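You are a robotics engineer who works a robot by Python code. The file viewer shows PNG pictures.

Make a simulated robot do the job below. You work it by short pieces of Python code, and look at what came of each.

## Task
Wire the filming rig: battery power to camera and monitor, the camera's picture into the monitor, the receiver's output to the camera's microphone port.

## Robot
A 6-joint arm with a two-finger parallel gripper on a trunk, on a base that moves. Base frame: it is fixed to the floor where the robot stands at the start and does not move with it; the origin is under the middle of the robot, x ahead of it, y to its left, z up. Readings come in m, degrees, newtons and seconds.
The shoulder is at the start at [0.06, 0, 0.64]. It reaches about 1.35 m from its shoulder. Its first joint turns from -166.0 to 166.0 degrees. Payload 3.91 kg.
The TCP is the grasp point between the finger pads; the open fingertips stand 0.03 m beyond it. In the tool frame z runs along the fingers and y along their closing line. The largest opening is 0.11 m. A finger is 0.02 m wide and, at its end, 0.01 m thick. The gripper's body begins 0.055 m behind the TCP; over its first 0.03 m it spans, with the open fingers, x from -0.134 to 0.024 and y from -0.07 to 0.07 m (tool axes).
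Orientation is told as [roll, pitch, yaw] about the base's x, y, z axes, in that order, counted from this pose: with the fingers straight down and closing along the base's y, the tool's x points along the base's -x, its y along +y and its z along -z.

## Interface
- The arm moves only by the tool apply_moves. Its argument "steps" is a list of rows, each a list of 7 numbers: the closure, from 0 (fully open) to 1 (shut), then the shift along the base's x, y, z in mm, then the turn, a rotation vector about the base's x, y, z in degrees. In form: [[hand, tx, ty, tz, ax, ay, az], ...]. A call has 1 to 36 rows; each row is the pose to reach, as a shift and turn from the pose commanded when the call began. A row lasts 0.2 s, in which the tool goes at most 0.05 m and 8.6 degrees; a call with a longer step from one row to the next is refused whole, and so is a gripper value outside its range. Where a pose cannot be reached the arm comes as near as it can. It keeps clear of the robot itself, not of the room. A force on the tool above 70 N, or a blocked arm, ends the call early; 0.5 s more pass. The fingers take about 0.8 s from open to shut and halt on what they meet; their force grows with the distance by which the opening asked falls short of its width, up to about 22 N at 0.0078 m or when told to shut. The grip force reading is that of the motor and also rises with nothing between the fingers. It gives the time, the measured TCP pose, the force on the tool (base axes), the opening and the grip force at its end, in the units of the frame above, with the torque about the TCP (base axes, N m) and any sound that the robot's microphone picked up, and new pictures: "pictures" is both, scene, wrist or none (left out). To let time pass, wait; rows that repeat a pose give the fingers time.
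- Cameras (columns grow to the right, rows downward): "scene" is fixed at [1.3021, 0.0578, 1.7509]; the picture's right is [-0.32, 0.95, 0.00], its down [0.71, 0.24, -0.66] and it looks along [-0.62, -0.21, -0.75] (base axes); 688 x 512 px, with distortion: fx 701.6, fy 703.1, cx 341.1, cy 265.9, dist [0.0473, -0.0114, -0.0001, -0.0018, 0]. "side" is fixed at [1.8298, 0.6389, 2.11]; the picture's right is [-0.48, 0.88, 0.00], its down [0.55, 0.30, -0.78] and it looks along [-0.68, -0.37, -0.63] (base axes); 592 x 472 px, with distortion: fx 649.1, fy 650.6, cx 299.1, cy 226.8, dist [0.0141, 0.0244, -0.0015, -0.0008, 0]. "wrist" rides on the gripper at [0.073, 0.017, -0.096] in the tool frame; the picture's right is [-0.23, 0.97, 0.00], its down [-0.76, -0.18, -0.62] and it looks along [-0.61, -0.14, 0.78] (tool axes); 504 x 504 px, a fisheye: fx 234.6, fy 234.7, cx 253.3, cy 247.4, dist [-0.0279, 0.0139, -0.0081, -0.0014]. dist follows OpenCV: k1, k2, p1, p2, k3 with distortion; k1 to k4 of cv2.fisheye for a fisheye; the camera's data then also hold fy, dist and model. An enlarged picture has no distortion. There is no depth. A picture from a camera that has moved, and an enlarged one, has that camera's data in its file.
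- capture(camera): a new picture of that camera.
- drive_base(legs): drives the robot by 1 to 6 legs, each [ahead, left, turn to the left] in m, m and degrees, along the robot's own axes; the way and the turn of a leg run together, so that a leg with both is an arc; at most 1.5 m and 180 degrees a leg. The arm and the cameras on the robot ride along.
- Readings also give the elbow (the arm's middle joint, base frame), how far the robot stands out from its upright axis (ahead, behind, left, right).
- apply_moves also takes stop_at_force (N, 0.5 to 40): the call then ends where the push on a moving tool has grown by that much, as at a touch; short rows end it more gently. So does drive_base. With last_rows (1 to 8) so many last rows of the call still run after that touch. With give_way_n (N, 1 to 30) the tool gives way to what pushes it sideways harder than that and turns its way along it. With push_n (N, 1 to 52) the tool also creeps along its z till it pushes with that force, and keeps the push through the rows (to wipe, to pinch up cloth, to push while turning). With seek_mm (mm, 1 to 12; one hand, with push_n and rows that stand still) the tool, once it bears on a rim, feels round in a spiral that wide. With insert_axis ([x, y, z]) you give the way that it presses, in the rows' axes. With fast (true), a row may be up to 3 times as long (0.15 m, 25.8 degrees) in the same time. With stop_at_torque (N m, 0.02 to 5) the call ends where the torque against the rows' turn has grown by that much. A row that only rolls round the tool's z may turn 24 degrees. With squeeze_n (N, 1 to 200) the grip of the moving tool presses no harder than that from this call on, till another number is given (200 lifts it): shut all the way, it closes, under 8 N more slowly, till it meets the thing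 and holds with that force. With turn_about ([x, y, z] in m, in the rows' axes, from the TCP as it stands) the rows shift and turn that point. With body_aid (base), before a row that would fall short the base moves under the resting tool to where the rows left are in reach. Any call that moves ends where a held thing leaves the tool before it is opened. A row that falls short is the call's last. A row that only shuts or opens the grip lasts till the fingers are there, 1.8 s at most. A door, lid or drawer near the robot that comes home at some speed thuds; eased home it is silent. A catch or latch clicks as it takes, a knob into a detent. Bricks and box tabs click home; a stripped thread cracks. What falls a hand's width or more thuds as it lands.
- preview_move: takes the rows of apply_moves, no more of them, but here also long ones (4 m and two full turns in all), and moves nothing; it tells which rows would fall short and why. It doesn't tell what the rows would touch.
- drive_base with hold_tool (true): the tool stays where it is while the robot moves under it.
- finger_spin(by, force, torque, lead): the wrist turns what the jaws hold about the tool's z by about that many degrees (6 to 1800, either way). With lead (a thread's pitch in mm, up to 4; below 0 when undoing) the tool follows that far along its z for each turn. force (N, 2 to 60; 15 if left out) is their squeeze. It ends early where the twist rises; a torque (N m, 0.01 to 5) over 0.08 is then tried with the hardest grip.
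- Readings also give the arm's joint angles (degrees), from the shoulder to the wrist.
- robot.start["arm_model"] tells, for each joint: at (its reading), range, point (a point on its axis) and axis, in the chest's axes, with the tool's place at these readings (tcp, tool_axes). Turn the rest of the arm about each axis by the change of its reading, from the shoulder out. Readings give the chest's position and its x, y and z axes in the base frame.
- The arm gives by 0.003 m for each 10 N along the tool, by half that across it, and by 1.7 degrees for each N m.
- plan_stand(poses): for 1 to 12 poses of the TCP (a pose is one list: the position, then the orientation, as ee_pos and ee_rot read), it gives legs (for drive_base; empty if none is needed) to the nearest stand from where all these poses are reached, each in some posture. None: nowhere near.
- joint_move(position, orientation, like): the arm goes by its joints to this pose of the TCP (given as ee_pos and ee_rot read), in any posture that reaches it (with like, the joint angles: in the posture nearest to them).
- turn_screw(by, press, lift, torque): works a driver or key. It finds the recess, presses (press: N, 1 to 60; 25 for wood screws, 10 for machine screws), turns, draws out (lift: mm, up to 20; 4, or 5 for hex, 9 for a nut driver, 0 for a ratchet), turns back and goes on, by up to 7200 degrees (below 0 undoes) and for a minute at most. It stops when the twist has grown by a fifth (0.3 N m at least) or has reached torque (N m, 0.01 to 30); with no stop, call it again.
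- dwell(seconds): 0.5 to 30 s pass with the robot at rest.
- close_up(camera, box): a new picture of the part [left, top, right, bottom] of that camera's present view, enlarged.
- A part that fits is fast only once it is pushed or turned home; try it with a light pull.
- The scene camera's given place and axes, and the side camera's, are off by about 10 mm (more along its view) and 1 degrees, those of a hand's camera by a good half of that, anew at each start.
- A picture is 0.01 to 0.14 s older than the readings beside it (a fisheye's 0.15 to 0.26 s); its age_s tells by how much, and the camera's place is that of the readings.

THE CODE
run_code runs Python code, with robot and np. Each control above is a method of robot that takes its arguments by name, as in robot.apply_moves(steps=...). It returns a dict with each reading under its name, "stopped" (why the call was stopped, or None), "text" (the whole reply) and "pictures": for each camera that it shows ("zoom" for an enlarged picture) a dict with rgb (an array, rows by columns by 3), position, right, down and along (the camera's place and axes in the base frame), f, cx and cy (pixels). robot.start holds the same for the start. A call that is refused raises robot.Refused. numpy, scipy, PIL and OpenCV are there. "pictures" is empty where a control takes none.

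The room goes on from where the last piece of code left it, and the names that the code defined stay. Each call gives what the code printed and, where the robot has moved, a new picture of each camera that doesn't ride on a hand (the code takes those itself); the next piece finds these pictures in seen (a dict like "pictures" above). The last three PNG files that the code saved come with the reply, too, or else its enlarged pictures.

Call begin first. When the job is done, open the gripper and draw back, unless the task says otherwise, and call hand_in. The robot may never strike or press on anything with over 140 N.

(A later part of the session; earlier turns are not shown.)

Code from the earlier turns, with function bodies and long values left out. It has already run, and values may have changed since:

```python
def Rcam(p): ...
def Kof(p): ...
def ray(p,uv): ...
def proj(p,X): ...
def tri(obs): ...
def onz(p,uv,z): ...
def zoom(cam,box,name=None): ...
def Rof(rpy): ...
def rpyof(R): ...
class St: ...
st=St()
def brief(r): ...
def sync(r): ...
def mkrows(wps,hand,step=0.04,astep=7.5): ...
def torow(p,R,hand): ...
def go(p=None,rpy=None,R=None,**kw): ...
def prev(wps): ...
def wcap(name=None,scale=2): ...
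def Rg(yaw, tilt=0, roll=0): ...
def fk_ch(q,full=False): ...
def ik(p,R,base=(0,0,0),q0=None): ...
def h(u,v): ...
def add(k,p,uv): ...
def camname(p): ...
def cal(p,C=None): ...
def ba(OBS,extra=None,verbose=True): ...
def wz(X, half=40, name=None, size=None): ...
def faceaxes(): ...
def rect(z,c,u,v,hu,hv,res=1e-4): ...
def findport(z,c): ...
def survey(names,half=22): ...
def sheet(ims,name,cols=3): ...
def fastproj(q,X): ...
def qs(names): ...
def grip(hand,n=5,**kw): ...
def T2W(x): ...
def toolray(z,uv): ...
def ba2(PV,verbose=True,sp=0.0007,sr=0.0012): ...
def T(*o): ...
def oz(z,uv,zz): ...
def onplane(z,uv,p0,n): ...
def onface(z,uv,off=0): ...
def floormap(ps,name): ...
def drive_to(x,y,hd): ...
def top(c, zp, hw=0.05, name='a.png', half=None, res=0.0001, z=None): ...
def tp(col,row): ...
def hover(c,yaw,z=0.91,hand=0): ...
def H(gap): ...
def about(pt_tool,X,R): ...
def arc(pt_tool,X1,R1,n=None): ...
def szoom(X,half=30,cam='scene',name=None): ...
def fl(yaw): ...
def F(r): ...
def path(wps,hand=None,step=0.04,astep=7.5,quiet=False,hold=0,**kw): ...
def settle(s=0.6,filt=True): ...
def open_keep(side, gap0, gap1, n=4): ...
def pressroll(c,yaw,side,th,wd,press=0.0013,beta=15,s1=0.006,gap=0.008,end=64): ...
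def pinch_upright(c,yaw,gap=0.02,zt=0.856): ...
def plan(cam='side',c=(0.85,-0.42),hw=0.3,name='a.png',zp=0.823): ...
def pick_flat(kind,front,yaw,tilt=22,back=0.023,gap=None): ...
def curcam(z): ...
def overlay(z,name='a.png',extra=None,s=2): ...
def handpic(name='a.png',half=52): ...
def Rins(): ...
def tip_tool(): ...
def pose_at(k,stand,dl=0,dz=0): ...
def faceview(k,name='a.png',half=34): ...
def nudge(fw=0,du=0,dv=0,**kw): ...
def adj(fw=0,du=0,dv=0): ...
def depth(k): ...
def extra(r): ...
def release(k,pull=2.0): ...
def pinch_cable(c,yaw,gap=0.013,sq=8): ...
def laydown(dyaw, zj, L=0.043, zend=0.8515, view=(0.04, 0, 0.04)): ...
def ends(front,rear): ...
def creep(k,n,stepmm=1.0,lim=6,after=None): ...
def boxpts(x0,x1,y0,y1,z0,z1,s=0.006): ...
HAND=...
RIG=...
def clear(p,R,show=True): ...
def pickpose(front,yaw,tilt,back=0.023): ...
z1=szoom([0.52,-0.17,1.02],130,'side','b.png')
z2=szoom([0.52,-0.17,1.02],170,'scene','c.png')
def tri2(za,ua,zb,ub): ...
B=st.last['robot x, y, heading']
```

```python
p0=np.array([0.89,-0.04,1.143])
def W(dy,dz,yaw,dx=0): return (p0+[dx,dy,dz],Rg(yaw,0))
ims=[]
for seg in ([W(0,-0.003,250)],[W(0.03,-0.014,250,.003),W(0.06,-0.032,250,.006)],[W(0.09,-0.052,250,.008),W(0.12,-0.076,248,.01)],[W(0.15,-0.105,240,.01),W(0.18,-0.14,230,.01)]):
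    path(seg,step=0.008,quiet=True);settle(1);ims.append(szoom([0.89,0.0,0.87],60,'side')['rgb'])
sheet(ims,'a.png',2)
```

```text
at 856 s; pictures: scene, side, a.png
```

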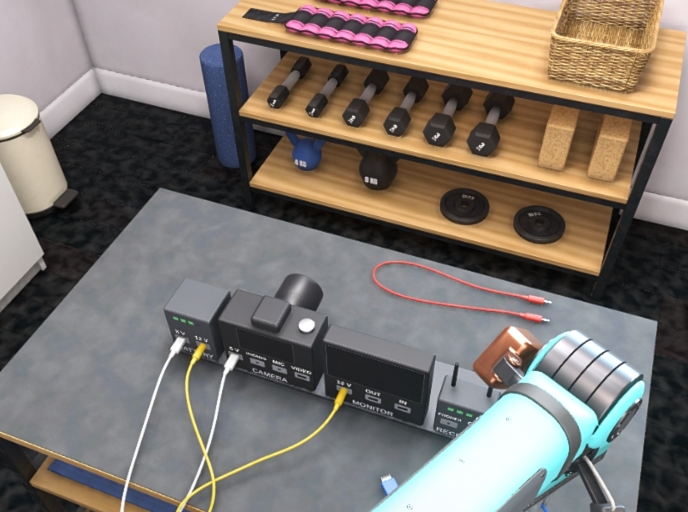

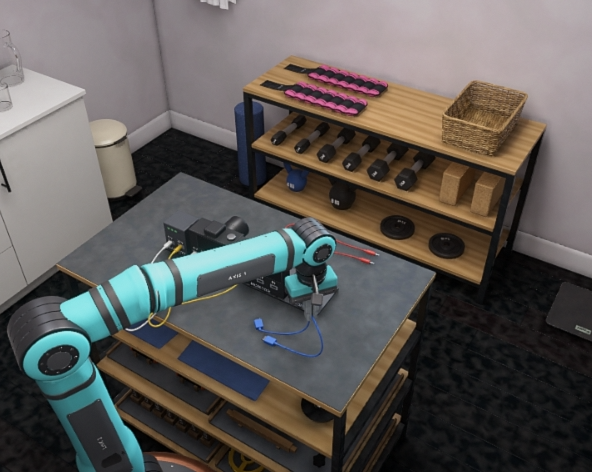

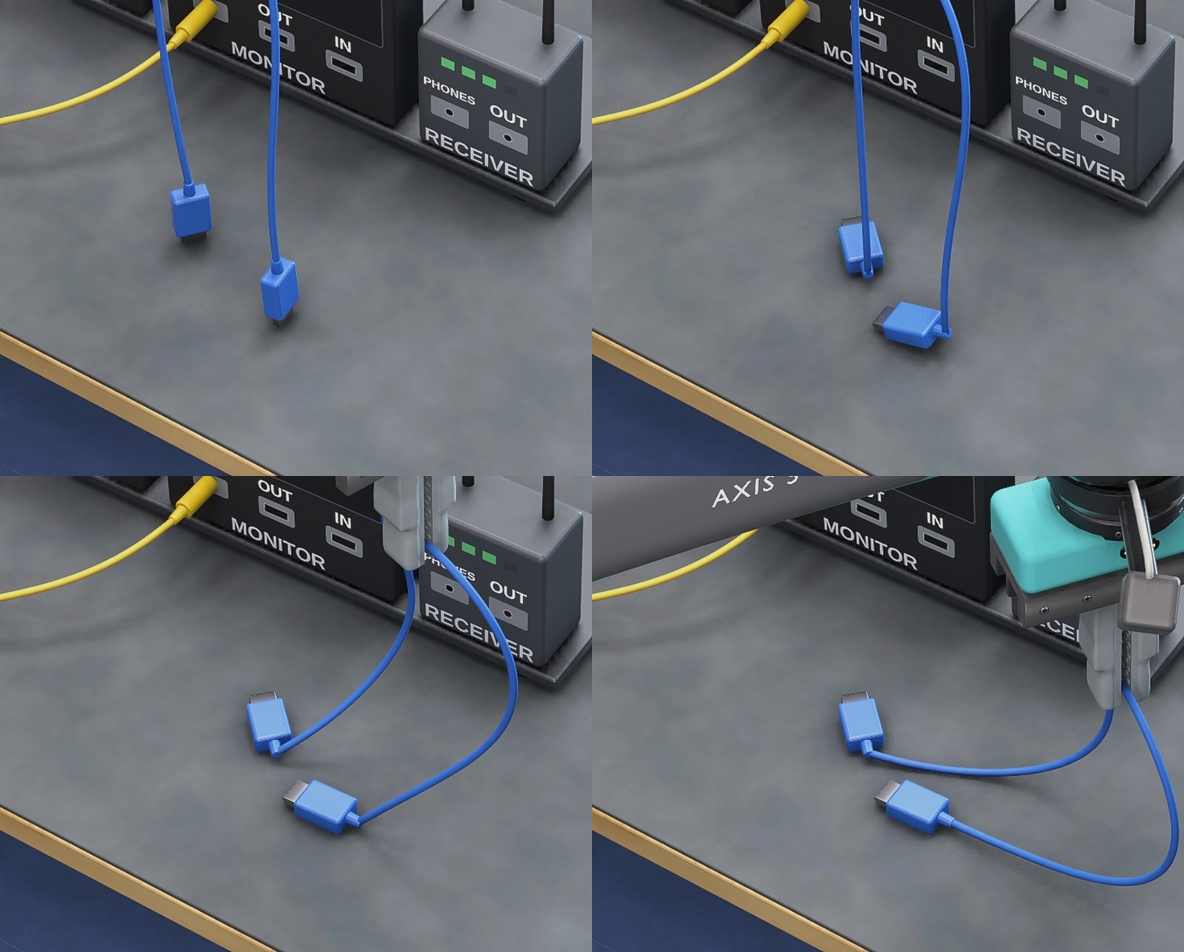

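```python
ims=[]
for seg in ([W(0.21,-0.18,215,.01),W(0.235,-0.222,200,.01)],[W(0.255,-0.258,188,.01),W(0.268,-0.286,182,.01)]):
    path(seg,step=0.008,astep=3,quiet=True);settle(1);ims.append(szoom([0.89,0.08,0.85],80,'side')['rgb'])
sheet(ims,'a.png',2);print(st.p,F(st.last));wcap('b.png');
```

```text
[0.9    0.2272 0.8571] [ 0.1  -0.08 -0.08]
at 864 s; pictures: scene, side, a.png, b.png
```

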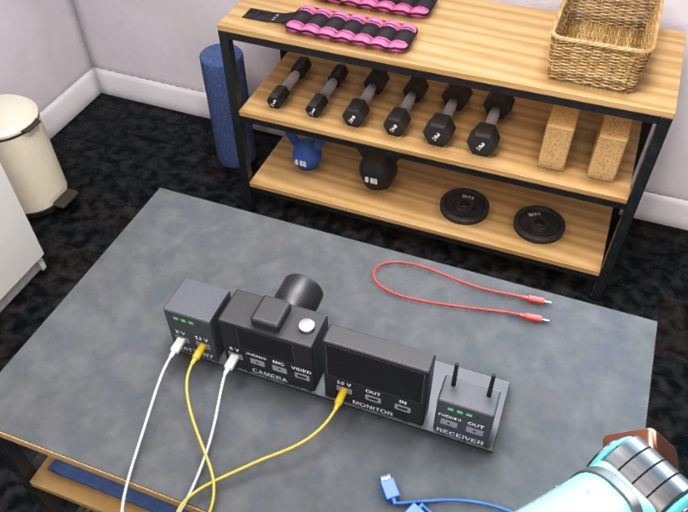

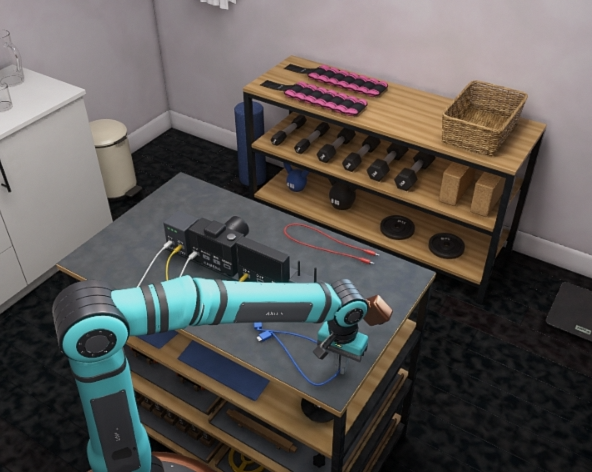

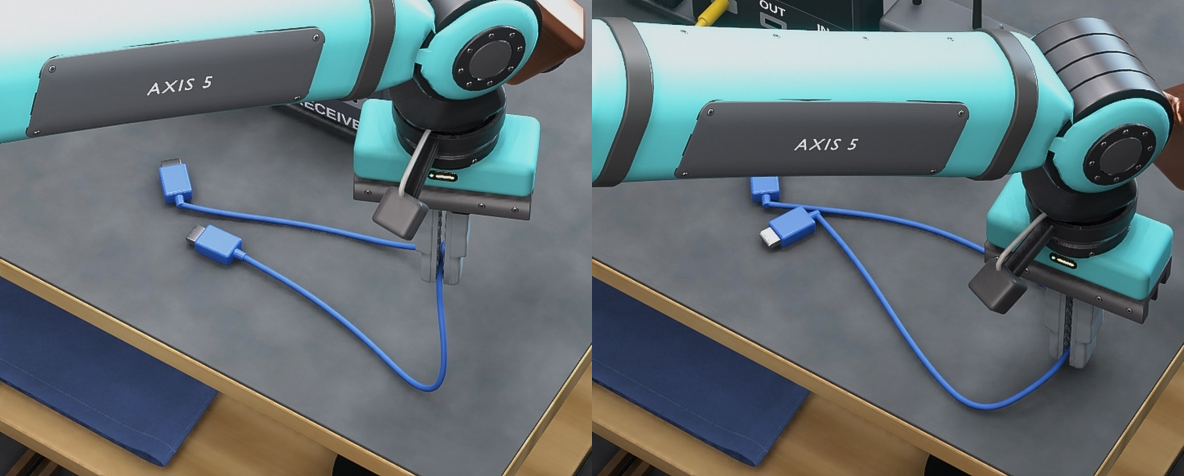

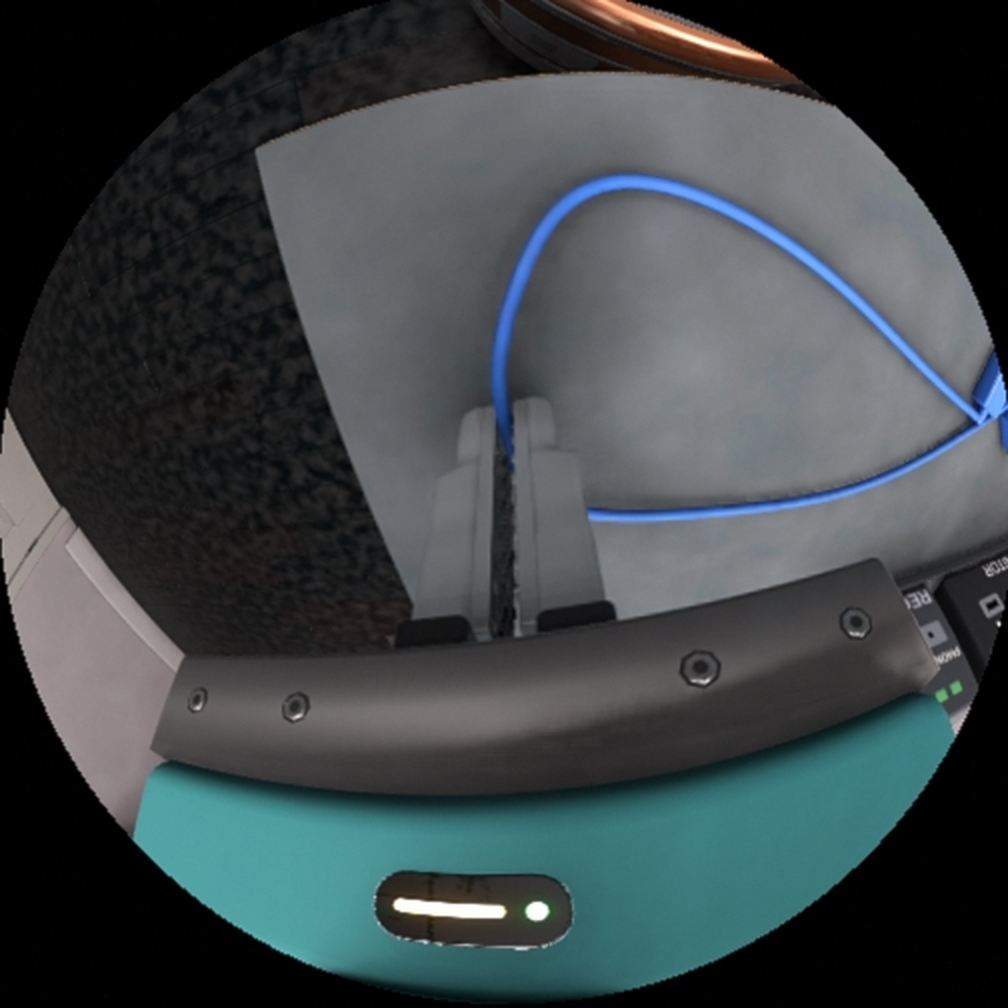

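```python
go([0.90,0.227,0.853],step=0.003,quiet=True)
for g in (0.008,0.014,0.022): grip(H(g),3)
go([0.90,0.227,0.93],step=0.01,quiet=True)
go([0.88,0.02,1.02],R=Rg(200,0),quiet=True,hand=0);settle()
top((0.89,0.07),0.826,0.19,'a.png',res=4e-4);top((0.895,-0.02),0.831,0.06,'b.png',res=1.3e-4);
```

```text
at 873 s; pictures: scene, side, a.png, b.png
```

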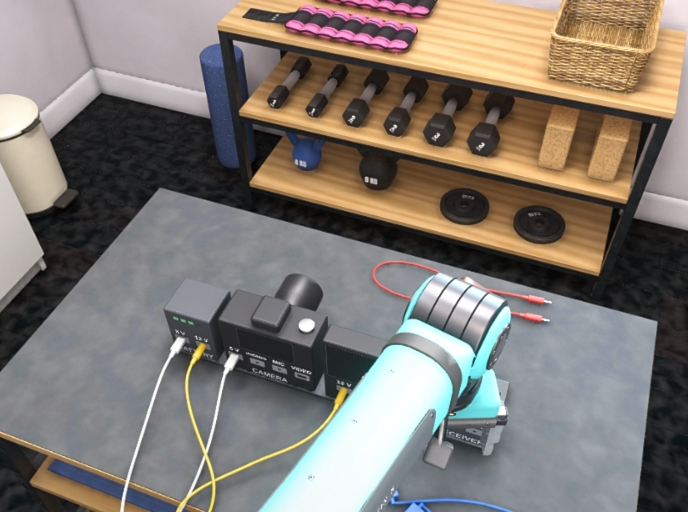

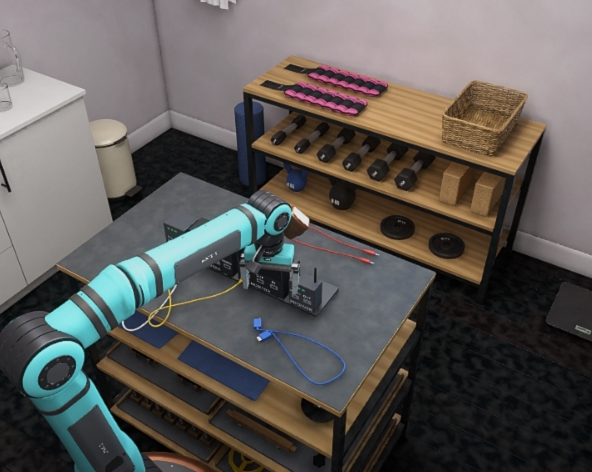

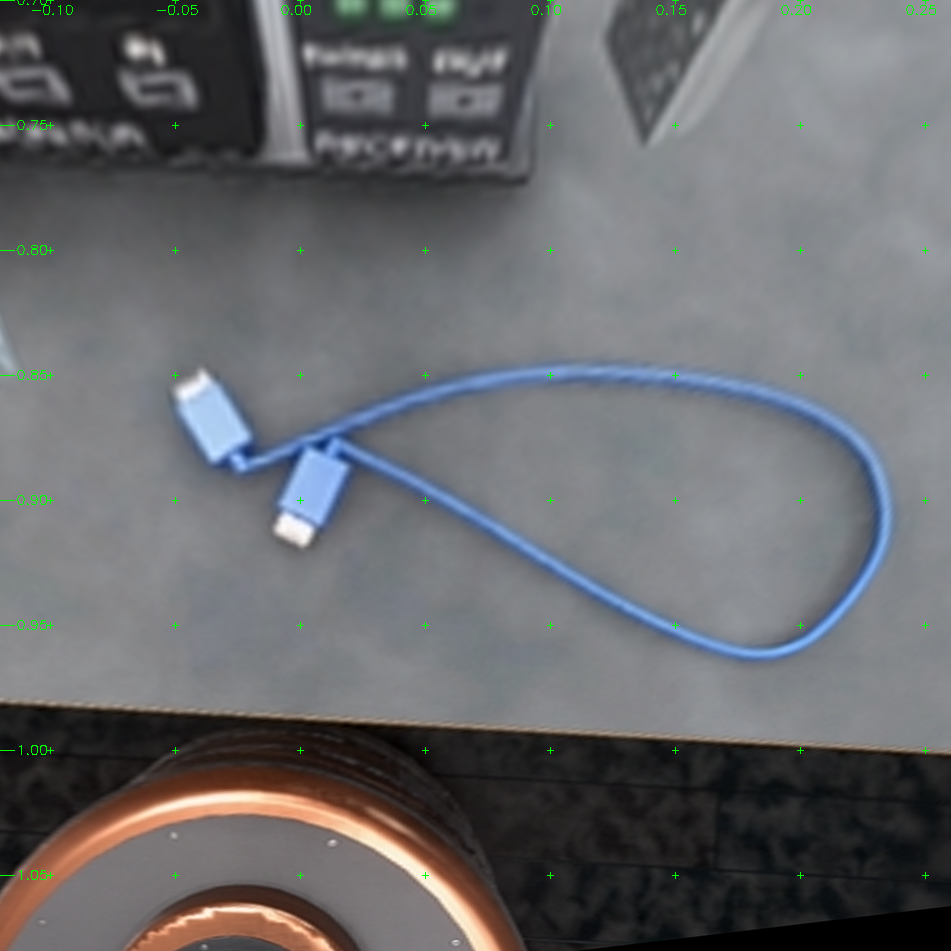

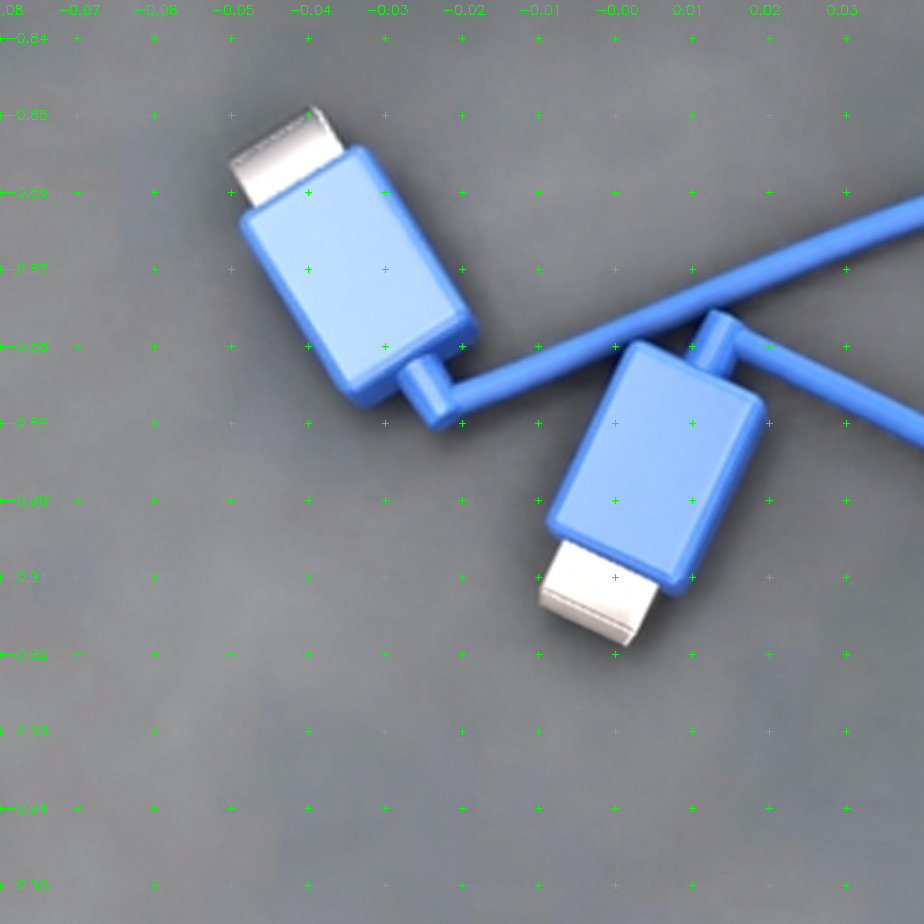

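```python
a,y=ends((297,183),(414,352))
clear(*pickpose(a,y,27));clear(*pickpose(a,y,28))
f,l=fl(y);c=a-f*0.014
for z in (0.91,0.93,0.95):
    print(z);clear(np.array([c[0],c[1],z])+f*0.045-l*0.0147,Rg(y,0))
print(ik(*pickpose(a,y,27),st.last['robot x, y, heading']))
```

```text
[ 0.8588 -0.0414  0.831 ] 214.6951535312339 0.02672124622842284
[(0.0, 'copper', 'mon'), (29.3, 'copper', 'rec'), (31.3, 'copper', 'ant1')]
[(0.0, 'copper', 'mon'), (31.0, 'copper', 'rec'), (31.3, 'copper', 'ant1')]
0.91
[(0.0, 'copper', 'mon'), (4.9, 'gray', 'mon'), (5.5, 'bar', 'mon')]
0.93
[(8.0, 'copper', 'mon'), (12.3, 'bar', 'mon'), (14.8, 'gray', 'mon')]
0.95
[(28.0, 'copper', 'mon'), (31.5, 'bar', 'mon'), (34.4, 'gray', 'mon')]
(array([ 17.1, -17.2, 131.9,  27.5,  52.1, -68.5]), 0.0)
at 873 s; pictures: none, as the robot has not moved
```

```python
B=st.last['robot x, y, heading']
aB,yB=a,y
aA,yA=ends((617,560),(700,372))
clear(*pickpose(aA,yA,27));print(ik(*pickpose(aA,yA,27),B))
cB=aB-fl(yB)[0]*0.014;cA=aA-fl(yA)[0]*0.014
for c_,y_,t_ in ((cB,yB,0),(cB,yB,10),(cB,yB,-10),(cB,yB-180,0),(cB,yB-180,-10),(cA,yA,0),(cA,yA-180,0)):
    R=Rg(y_,t_);p=about([0,0,0.03],[c_[0],c_[1],0.826],R);print(y_,t_);clear(p,R);print(ik(p,R,B))
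for yy in (230,240,250,260,270):
    print(yy);clear(*pickpose(cB+fl(yy)[0]*0.014,yy,27))
print(RIG);print({k:(v.min(0),v.max(0)) for k,v in HAND.items()})
```

```text
[0.9078 0.0002 0.831 ] 336.1790516947927 0.026715869815523527
[(0.0, 'cam', 'rec'), (7.4, 'cam', 'ant2'), (8.6, 'wrist', 'ant1')]
(array([  13.6,   -1.2,  117.4,    3.5,   90.6, -172.8]), 0.0)
214.6951535312339 0
[(0.0, 'copper', 'mon'), (24.1, 'copper', 'rec'), (32.4, 'copper', 'ant1')]
(array([  6.2, -10.8, 123.7,  -0.1,  67.2, -43. ]), 0.0)
214.6951535312339 10
[(0.0, 'copper', 'mon'), (15.2, 'copper', 'rec'), (31.3, 'copper', 'ant1')]
(array([  9.9, -13.6, 126.5,   8.2,  60.6, -50.4]), 0.0)
214.6951535312339 -10
[(0.0, 'copper', 'mon'), (11.6, 'wrist', 'mon'), (27.8, 'bar', 'mon')]
(array([  2.9,  -7.6, 121.3,  -6.7,  74.3, -37.5]), 0.0)
34.6951535312339 0
[(6.1, 'cam', 'mon'), (36.4, 'wrist', 'mon'), (44.0, 'bar', 'rec')]
(array([  6.1, -10.8, 123.7,  -0.1,  67.2, 137. ]), 0.0)
34.6951535312339 -10
[(24.3, 'cam', 'mon'), (56.1, 'bar', 'rec'), (62.0, 'wrist', 'mon')]
(array([  9.9, -13.6, 126.5,   8.2,  60.6, 129.6]), 0.0)
336.1790516947927 0
[(47.7, 'cam', 'rec'), (61.8, 'wrist', 'mon'), (66.4, 'cam', 'ant2')]
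(array([  11.7,  -12.5,  125.2,   -0.1,   67.4, -170. ]), 0.0)
156.1790516947927 0
[(0.0, 'copper', 'rec'), (21.2, 'copper', 'ant2'), (30.3, 'copper', 'ant1')]
(array([ 11.7, -12.5, 125.2,  -0.1,  67.4,  10. ]), 0.0)
230
[(0.0, 'copper', 'mon'), (31.8, 'copper', 'rec'), (48.9, 'copper', 'ant1')]
240
[(0.0, 'copper', 'mon'), (42.6, 'copper', 'rec'), (51.7, 'bar', 'rec')]
250
[(2.5, 'copper', 'mon'), (44.4, 'bar', 'rec'), (49.0, 'bar', 'mon')]
260
[(14.5, 'copper', 'mon'), (39.6, 'bar', 'rec'), (40.0, 'bar', 'mon')]
270
[(27.0, 'copper', 'mon'), (33.2, 'bar', 'rec'), (35.3, 'bar', 'mon')]
{'bat': (-0.068, 0, -0.111, -0.036, 0.933), 'cam': (-0.062, 0, -0.025, 0.138, 0.953), 'hump': (-0.056, -0.006, 0.03, 0.085, 0.968), 'knob': (-0.045, -0.02, 0.1, 0.124, 0.962), 'lens': (-0.13, -0.06, 0.02, 0.09, 0.94), 'mon': (-0.031, 0, 0.148, 0.301, 0.974), 'rec': (-0.052, 0, 0.319, 0.395, 0.919), 'ant1': (-0.034, -0.026, 0.325, 0.333, 0.968), 'ant2': (-0.034, -0.026, 0.376, 0.384, 0.968), 'table': (-0.35, 0.22, -0.365, 0.61, 0.82)}
{'bar': (array([-0.025, -0.07 , -0.105]), array([ 0.025,  0.07 , -0.055])), 'gray': (array([-0.044, -0.035, -0.095]), array([-0.024,  0.035, -0.058])), 'copper': (array([-0.142, -0.08 , -0.14 ]), array([-0.09 ,  0.02 , -0.052])), 'cam': (array([ 0.06 , -0.003, -0.127]), array([ 0.097,  0.037, -0.092])), 'wrist': (array([-0.055, -0.055, -0.26 ]), array([ 0.055,  0.055, -0.14 ]))}
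at 873 s; pictures: none, as the robot has not moved
```

```python
go([0.90,-0.03,1.05],R=Rg(200,0),quiet=True)
path([(np.array([0.90,-0.03,1.05]),Rg(yy,0)) for yy in (160,120,80,40)],astep=8,quiet=True)
R=Rg(yB-180,-10);p=about([0,0,0.03],[cB[0],cB[1],0.826],R)
go(p+[0,0,0.06],R=R,hand=H(0.032),quiet=True);settle()
top(cB,0.831,0.04,'a.png');
print(T2W([0,0,0.03]))
for yy in (50,65,82): clear(about([0,0,0.03],[0.88,-0.055,0.826],Rg(yy,-10)),Rg(yy,-10))
```

```text
[ 0.8702 -0.0318  0.8852]
[(41.6, 'cam', 'mon'), (55.1, 'bar', 'mon'), (58.7, 'bar', 'rec')]
[(48.1, 'bar', 'mon'), (53.5, 'cam', 'mon'), (58.9, 'bar', 'rec')]
[(45.8, 'bar', 'mon'), (51.5, 'bar', 'rec'), (62.1, 'copper', 'table')]
at 882 s; pictures: scene, side, a.png
```

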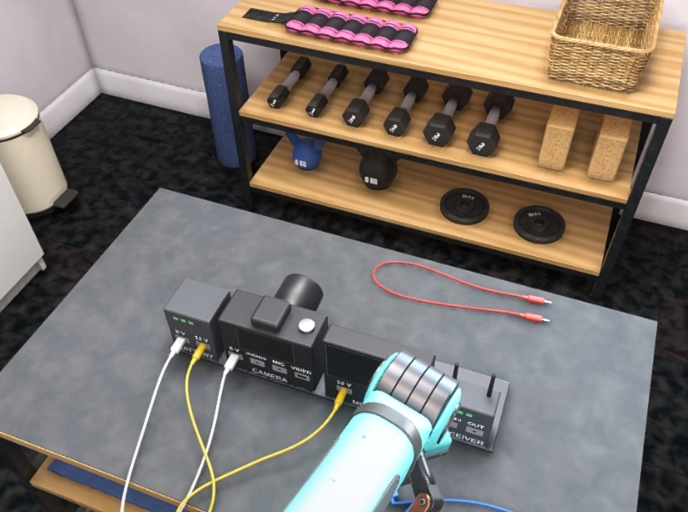

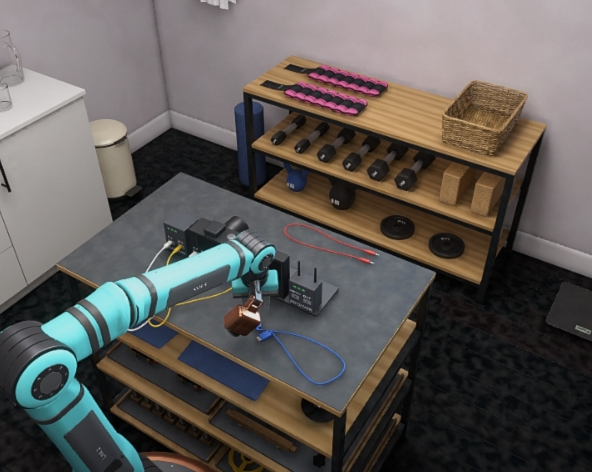

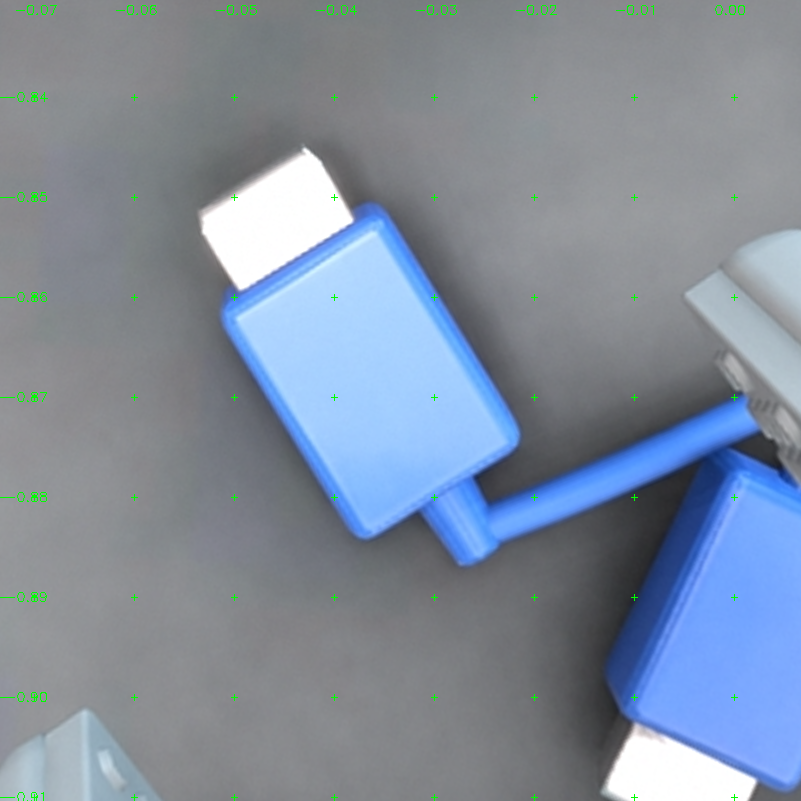

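```python
a,y=ends((303,266),(440,490));c=a-fl(y)[0]*0.012
R=Rg(y-180,-10);p=about([0,0,0.03],[c[0],c[1],0.8245],R)
go(p+[0,0,0.02],R=R,step=0.015,quiet=True);settle()
go(p,step=0.004,quiet=True,stop_at_force=2)
r=grip(1.0,7,squeeze_n=200);print(r['finger_gap'],F(r))
X=np.array([c[0],c[1],0.8245])
path(arc([0,0,0.03],X+[0,0,0.004],R),step=0.004,quiet=True)
path(arc([0,0,0.03],[0.884,-0.066,0.8285],Rg(82,-10)),step=0.008,astep=4,quiet=True);settle()
go(st.p+[0,0,-0.0038],step=0.002,quiet=True);settle()
for g in (0.023,0.03): grip(H(g),3)
go(st.p+[0,0,0.06],step=0.015,quiet=True);settle()
top((0.89,-0.04),0.831,0.06,'a.png',res=1.3e-4);
```

```text
[ 0.8569 -0.0431  0.831 ] 211.4502537451952 0.026257379914987784
0.0188 [0.02 0.1  0.15]
at 898 s; pictures: scene, side, a.png
```

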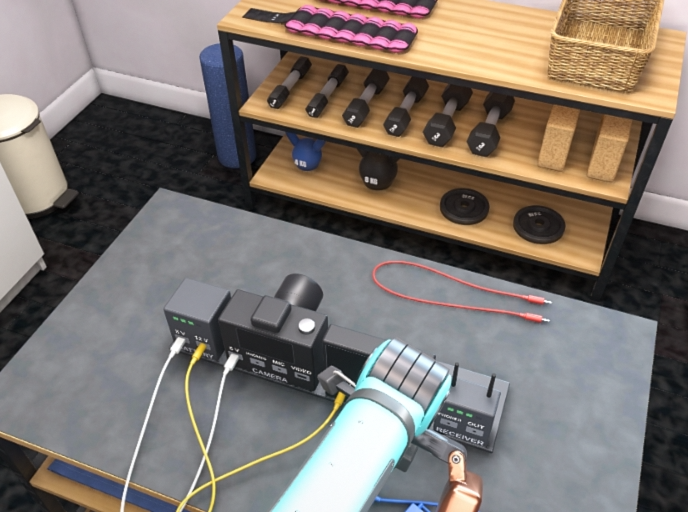

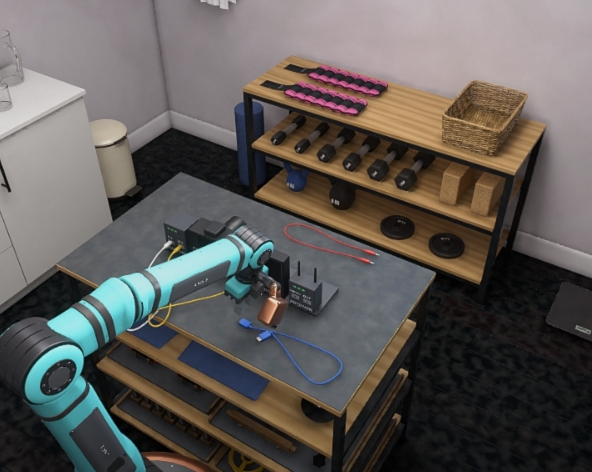

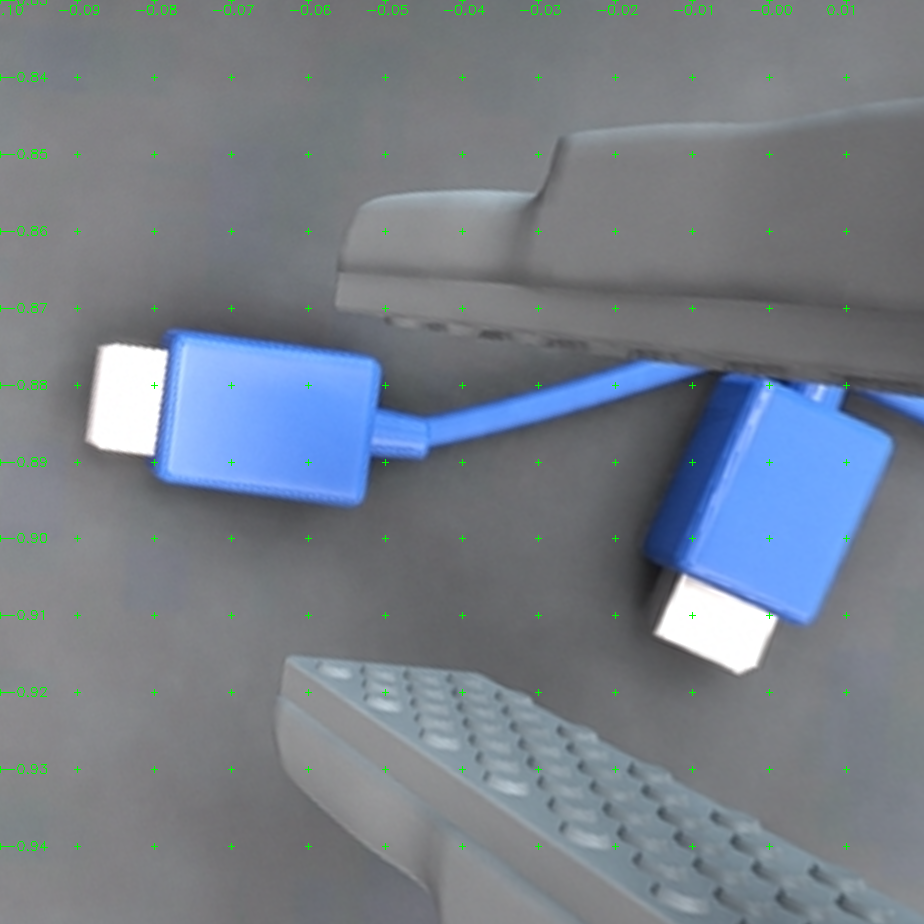

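```python
go([0.89,-0.06,1.05],R=Rg(82,0),quiet=True)
path([(np.array([0.89,-0.06,1.05]),Rg(yy,0)) for yy in (120,160,200,240,262)],astep=8,quiet=True)
hover((0.884,-0.066),262,0.91)
top((0.884,-0.066),0.831,0.04,'a.png');
```

```text
at 907 s; pictures: scene, side, a.png
```

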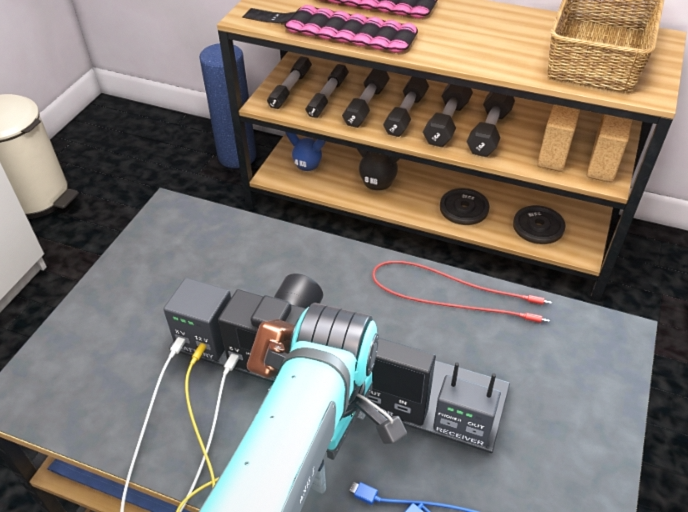

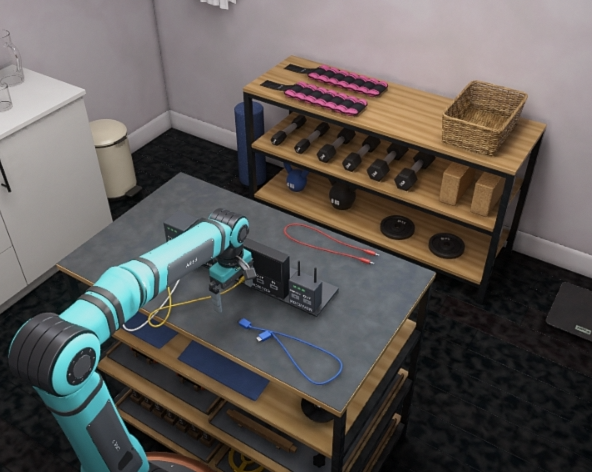

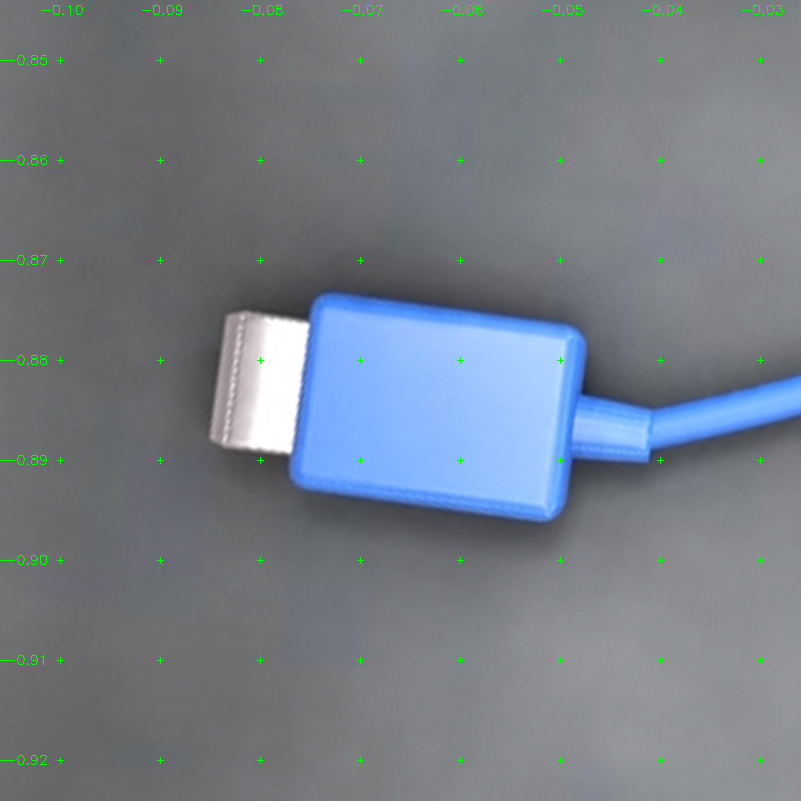

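```python
a,y=ends((301,388),(575,424))
cl=clear(*pickpose(a,y,27))
assert cl>8
go(st.p+[0,0,0.03],hand=H(0.03),quiet=True)
pick_flat('hdmi',a,y,27,back=0.023,gap=0.03)
go(st.p+[0,0,0.03],step=0.01,quiet=True);settle()
adj(0.2,-0.2,0.3);handpic()
for s in (0.006,-0.009): clear(*pose_at('cvid',s))
```

```text
[ 0.8828 -0.0759  0.831 ] 262.5149610496268 0.027635484435775674
[(33.4, 'copper', 'mon'), (50.9, 'copper', 'cam'), (53.2, 'bar', 'mon')]
pos [ 0.8871 -0.0475  0.8509] rot [-0.1, -26.9, -97.6] F [-0.2, 0.6, -0.3] T [0.01, 0.02, -0.02] gap 0.03 ff 0.1 J [16.4, -11.2, 0.0, 126.8, 28.0, 71.8, -111.4] stop: stopped in row 12: the force on the tool changed by as much as was asked; the commanded pose now lies on the row's line, as far along as the tool got
   > joints allow a turn about the tool's z of: [280.0, -60.0]
   > stopped in row 12: the force on the tool changed by as much as was asked; the commanded pose now lies on the row's line, as far along as the tool got
touch dz -0.00037010072304644037 [-0.11 -0.34 -0.06]
gap 0.019 22.3 [ 0.09 -0.12 -0.04]
[(5.0, 'copper', 'mon'), (12.4, 'copper', 'hump'), (18.0, 'copper', 'knob')]
[(5.0, 'copper', 'mon'), (12.4, 'copper', 'hump'), (14.8, 'gray', 'mon')]
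at 920 s; pictures: scene, side, a.png
```

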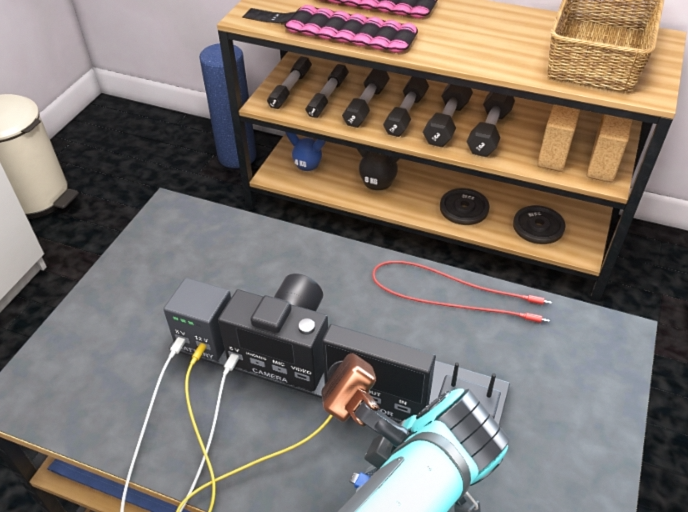

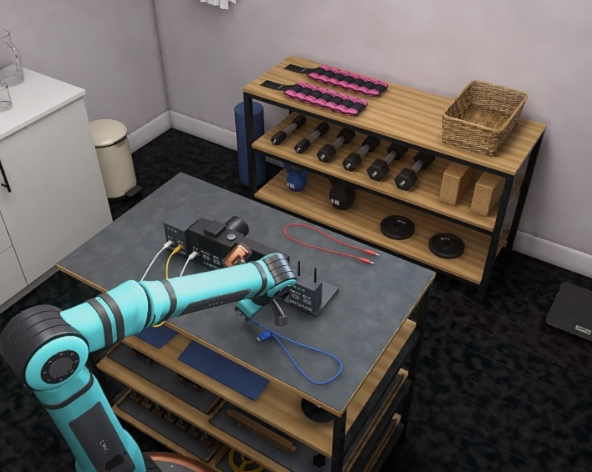

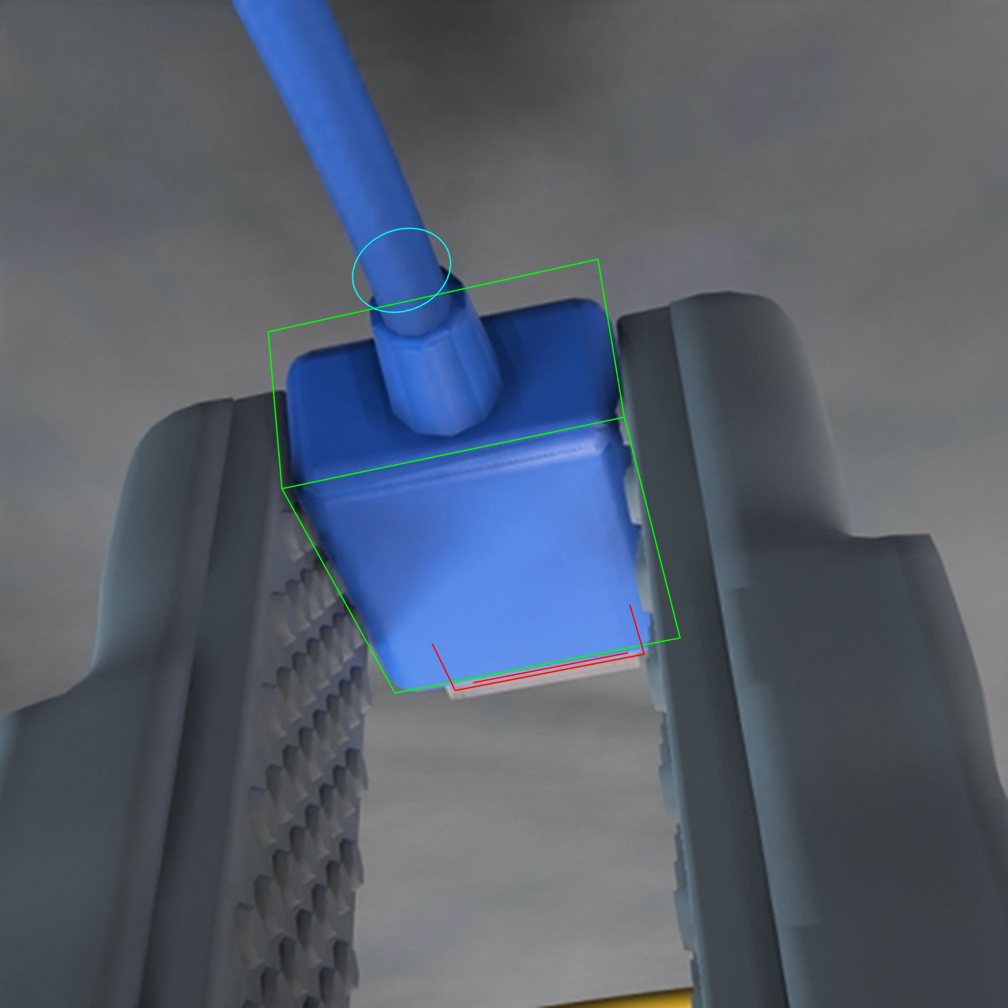

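```python
adj(0.5,0,0.5)
k='cvid'
p1,R1=pose_at(k,0.06,dz=0.04);p2,_=pose_at(k,0.03,dz=0.012);p3,_=pose_at(k,0.014,dz=0.002);p4,_=pose_at(k,0.006)
tipw=T2W(tip_tool())
wps=arc(tip_tool(),tipw+[0,-0.01,0.06],st.R)
path(wps,step=0.015,quiet=True)
wps=arc(tip_tool(),p1+R1@tip_tool(),R1)
print(min(clear(p,R,False) for p,R in wps+[(p2,R1),(p3,R1)]))
assert min(clear(p,R,False) for p,R in wps)>8
path(wps,step=0.015,astep=5,quiet=True)
path([(p2,R1),(p3,R1)],step=0.008,quiet=True,stop_at_force=4);settle()
go(p4,step=0.003,quiet=True,stop_at_force=3);settle();settle()
faceview(k,'a.png',half=40);handpic('b.png',70);print(F(st.last),st.last['joint angles'])
```

```text
6.5
standoff mm 5.9 prior hole at [ 0.2 -0.2]
[-0.11  0.18 -0.21] [-16.7, -12.8, 0.0, 123.7, -10.5, 43.4, 22.6]
at 934 s; pictures: scene, side, a.png, b.png
```

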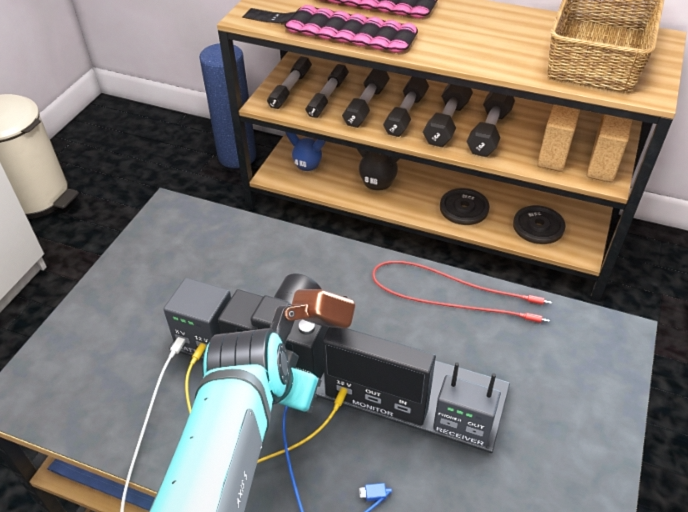

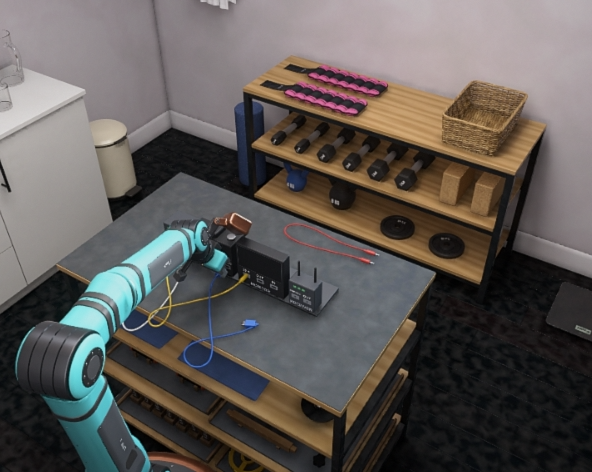

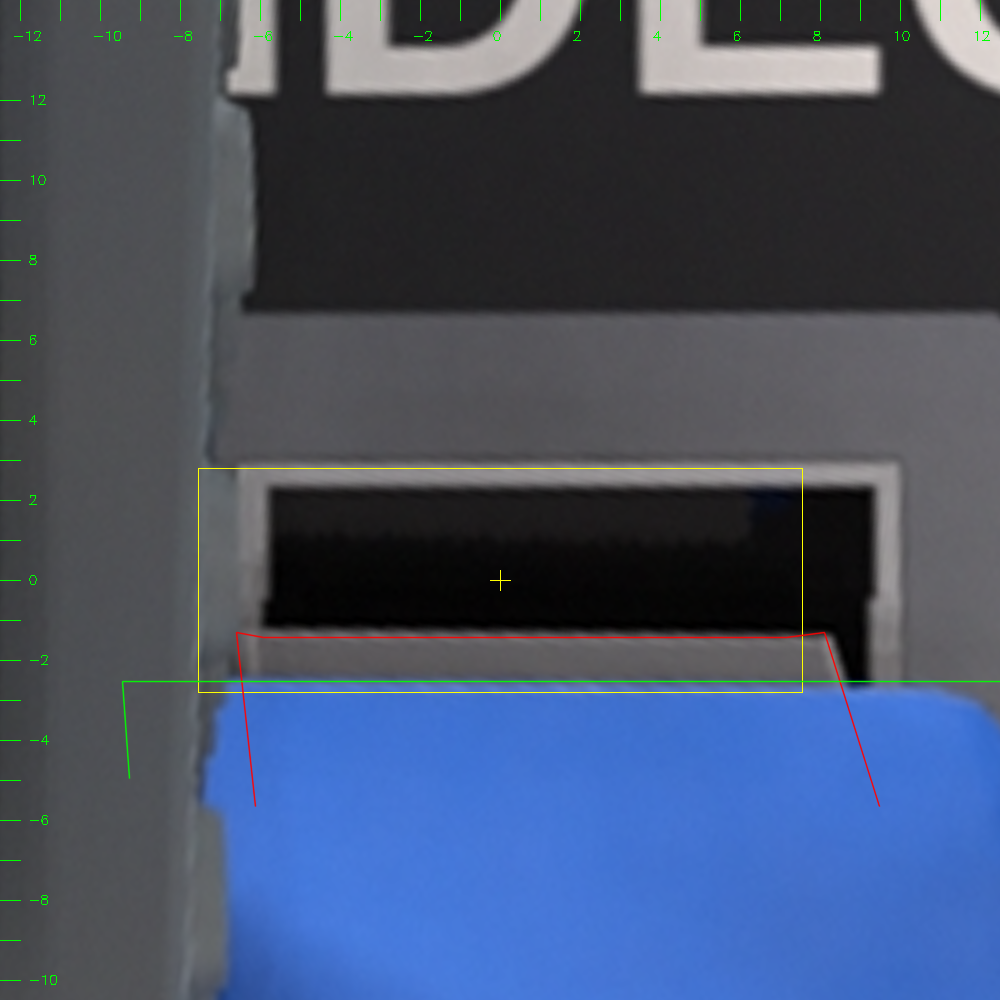

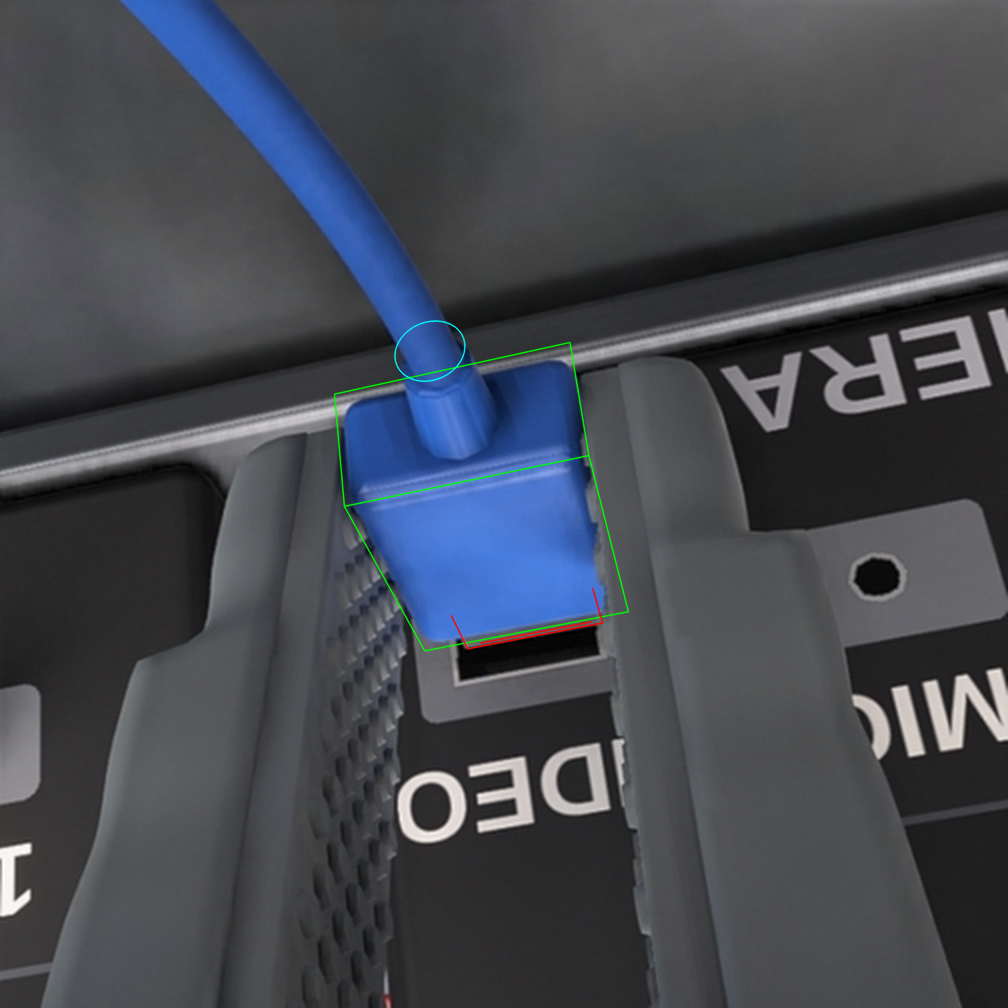

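```python
nudge(1.5,1.7,-0.4);settle(filt=False)
faceview(k,'b.png',half=40)
creep(k,5,lim=3);settle(filt=False)
faceview(k,'a.png',half=40);
```

```text
standoff mm 4.8 prior hole at [-1.3 -0.1]
depth -3.8  F back 0.0 u 0.1 v -0.1 0.0187 []
depth -3.0  F back -0.2 u -0.2 v -0.3 0.0187 []
depth -1.1  F back -0.0 u -0.3 v -0.1 0.0187 []
depth -1.0  F back 0.5 u -0.2 v -0.0 0.0187 []
depth 1.0  F back 1.6 u 0.3 v -0.2 0.0187 []
standoff mm -0.8 prior hole at [-1.7  0.6]
at 941 s; pictures: scene, side, b.png, a.png
```

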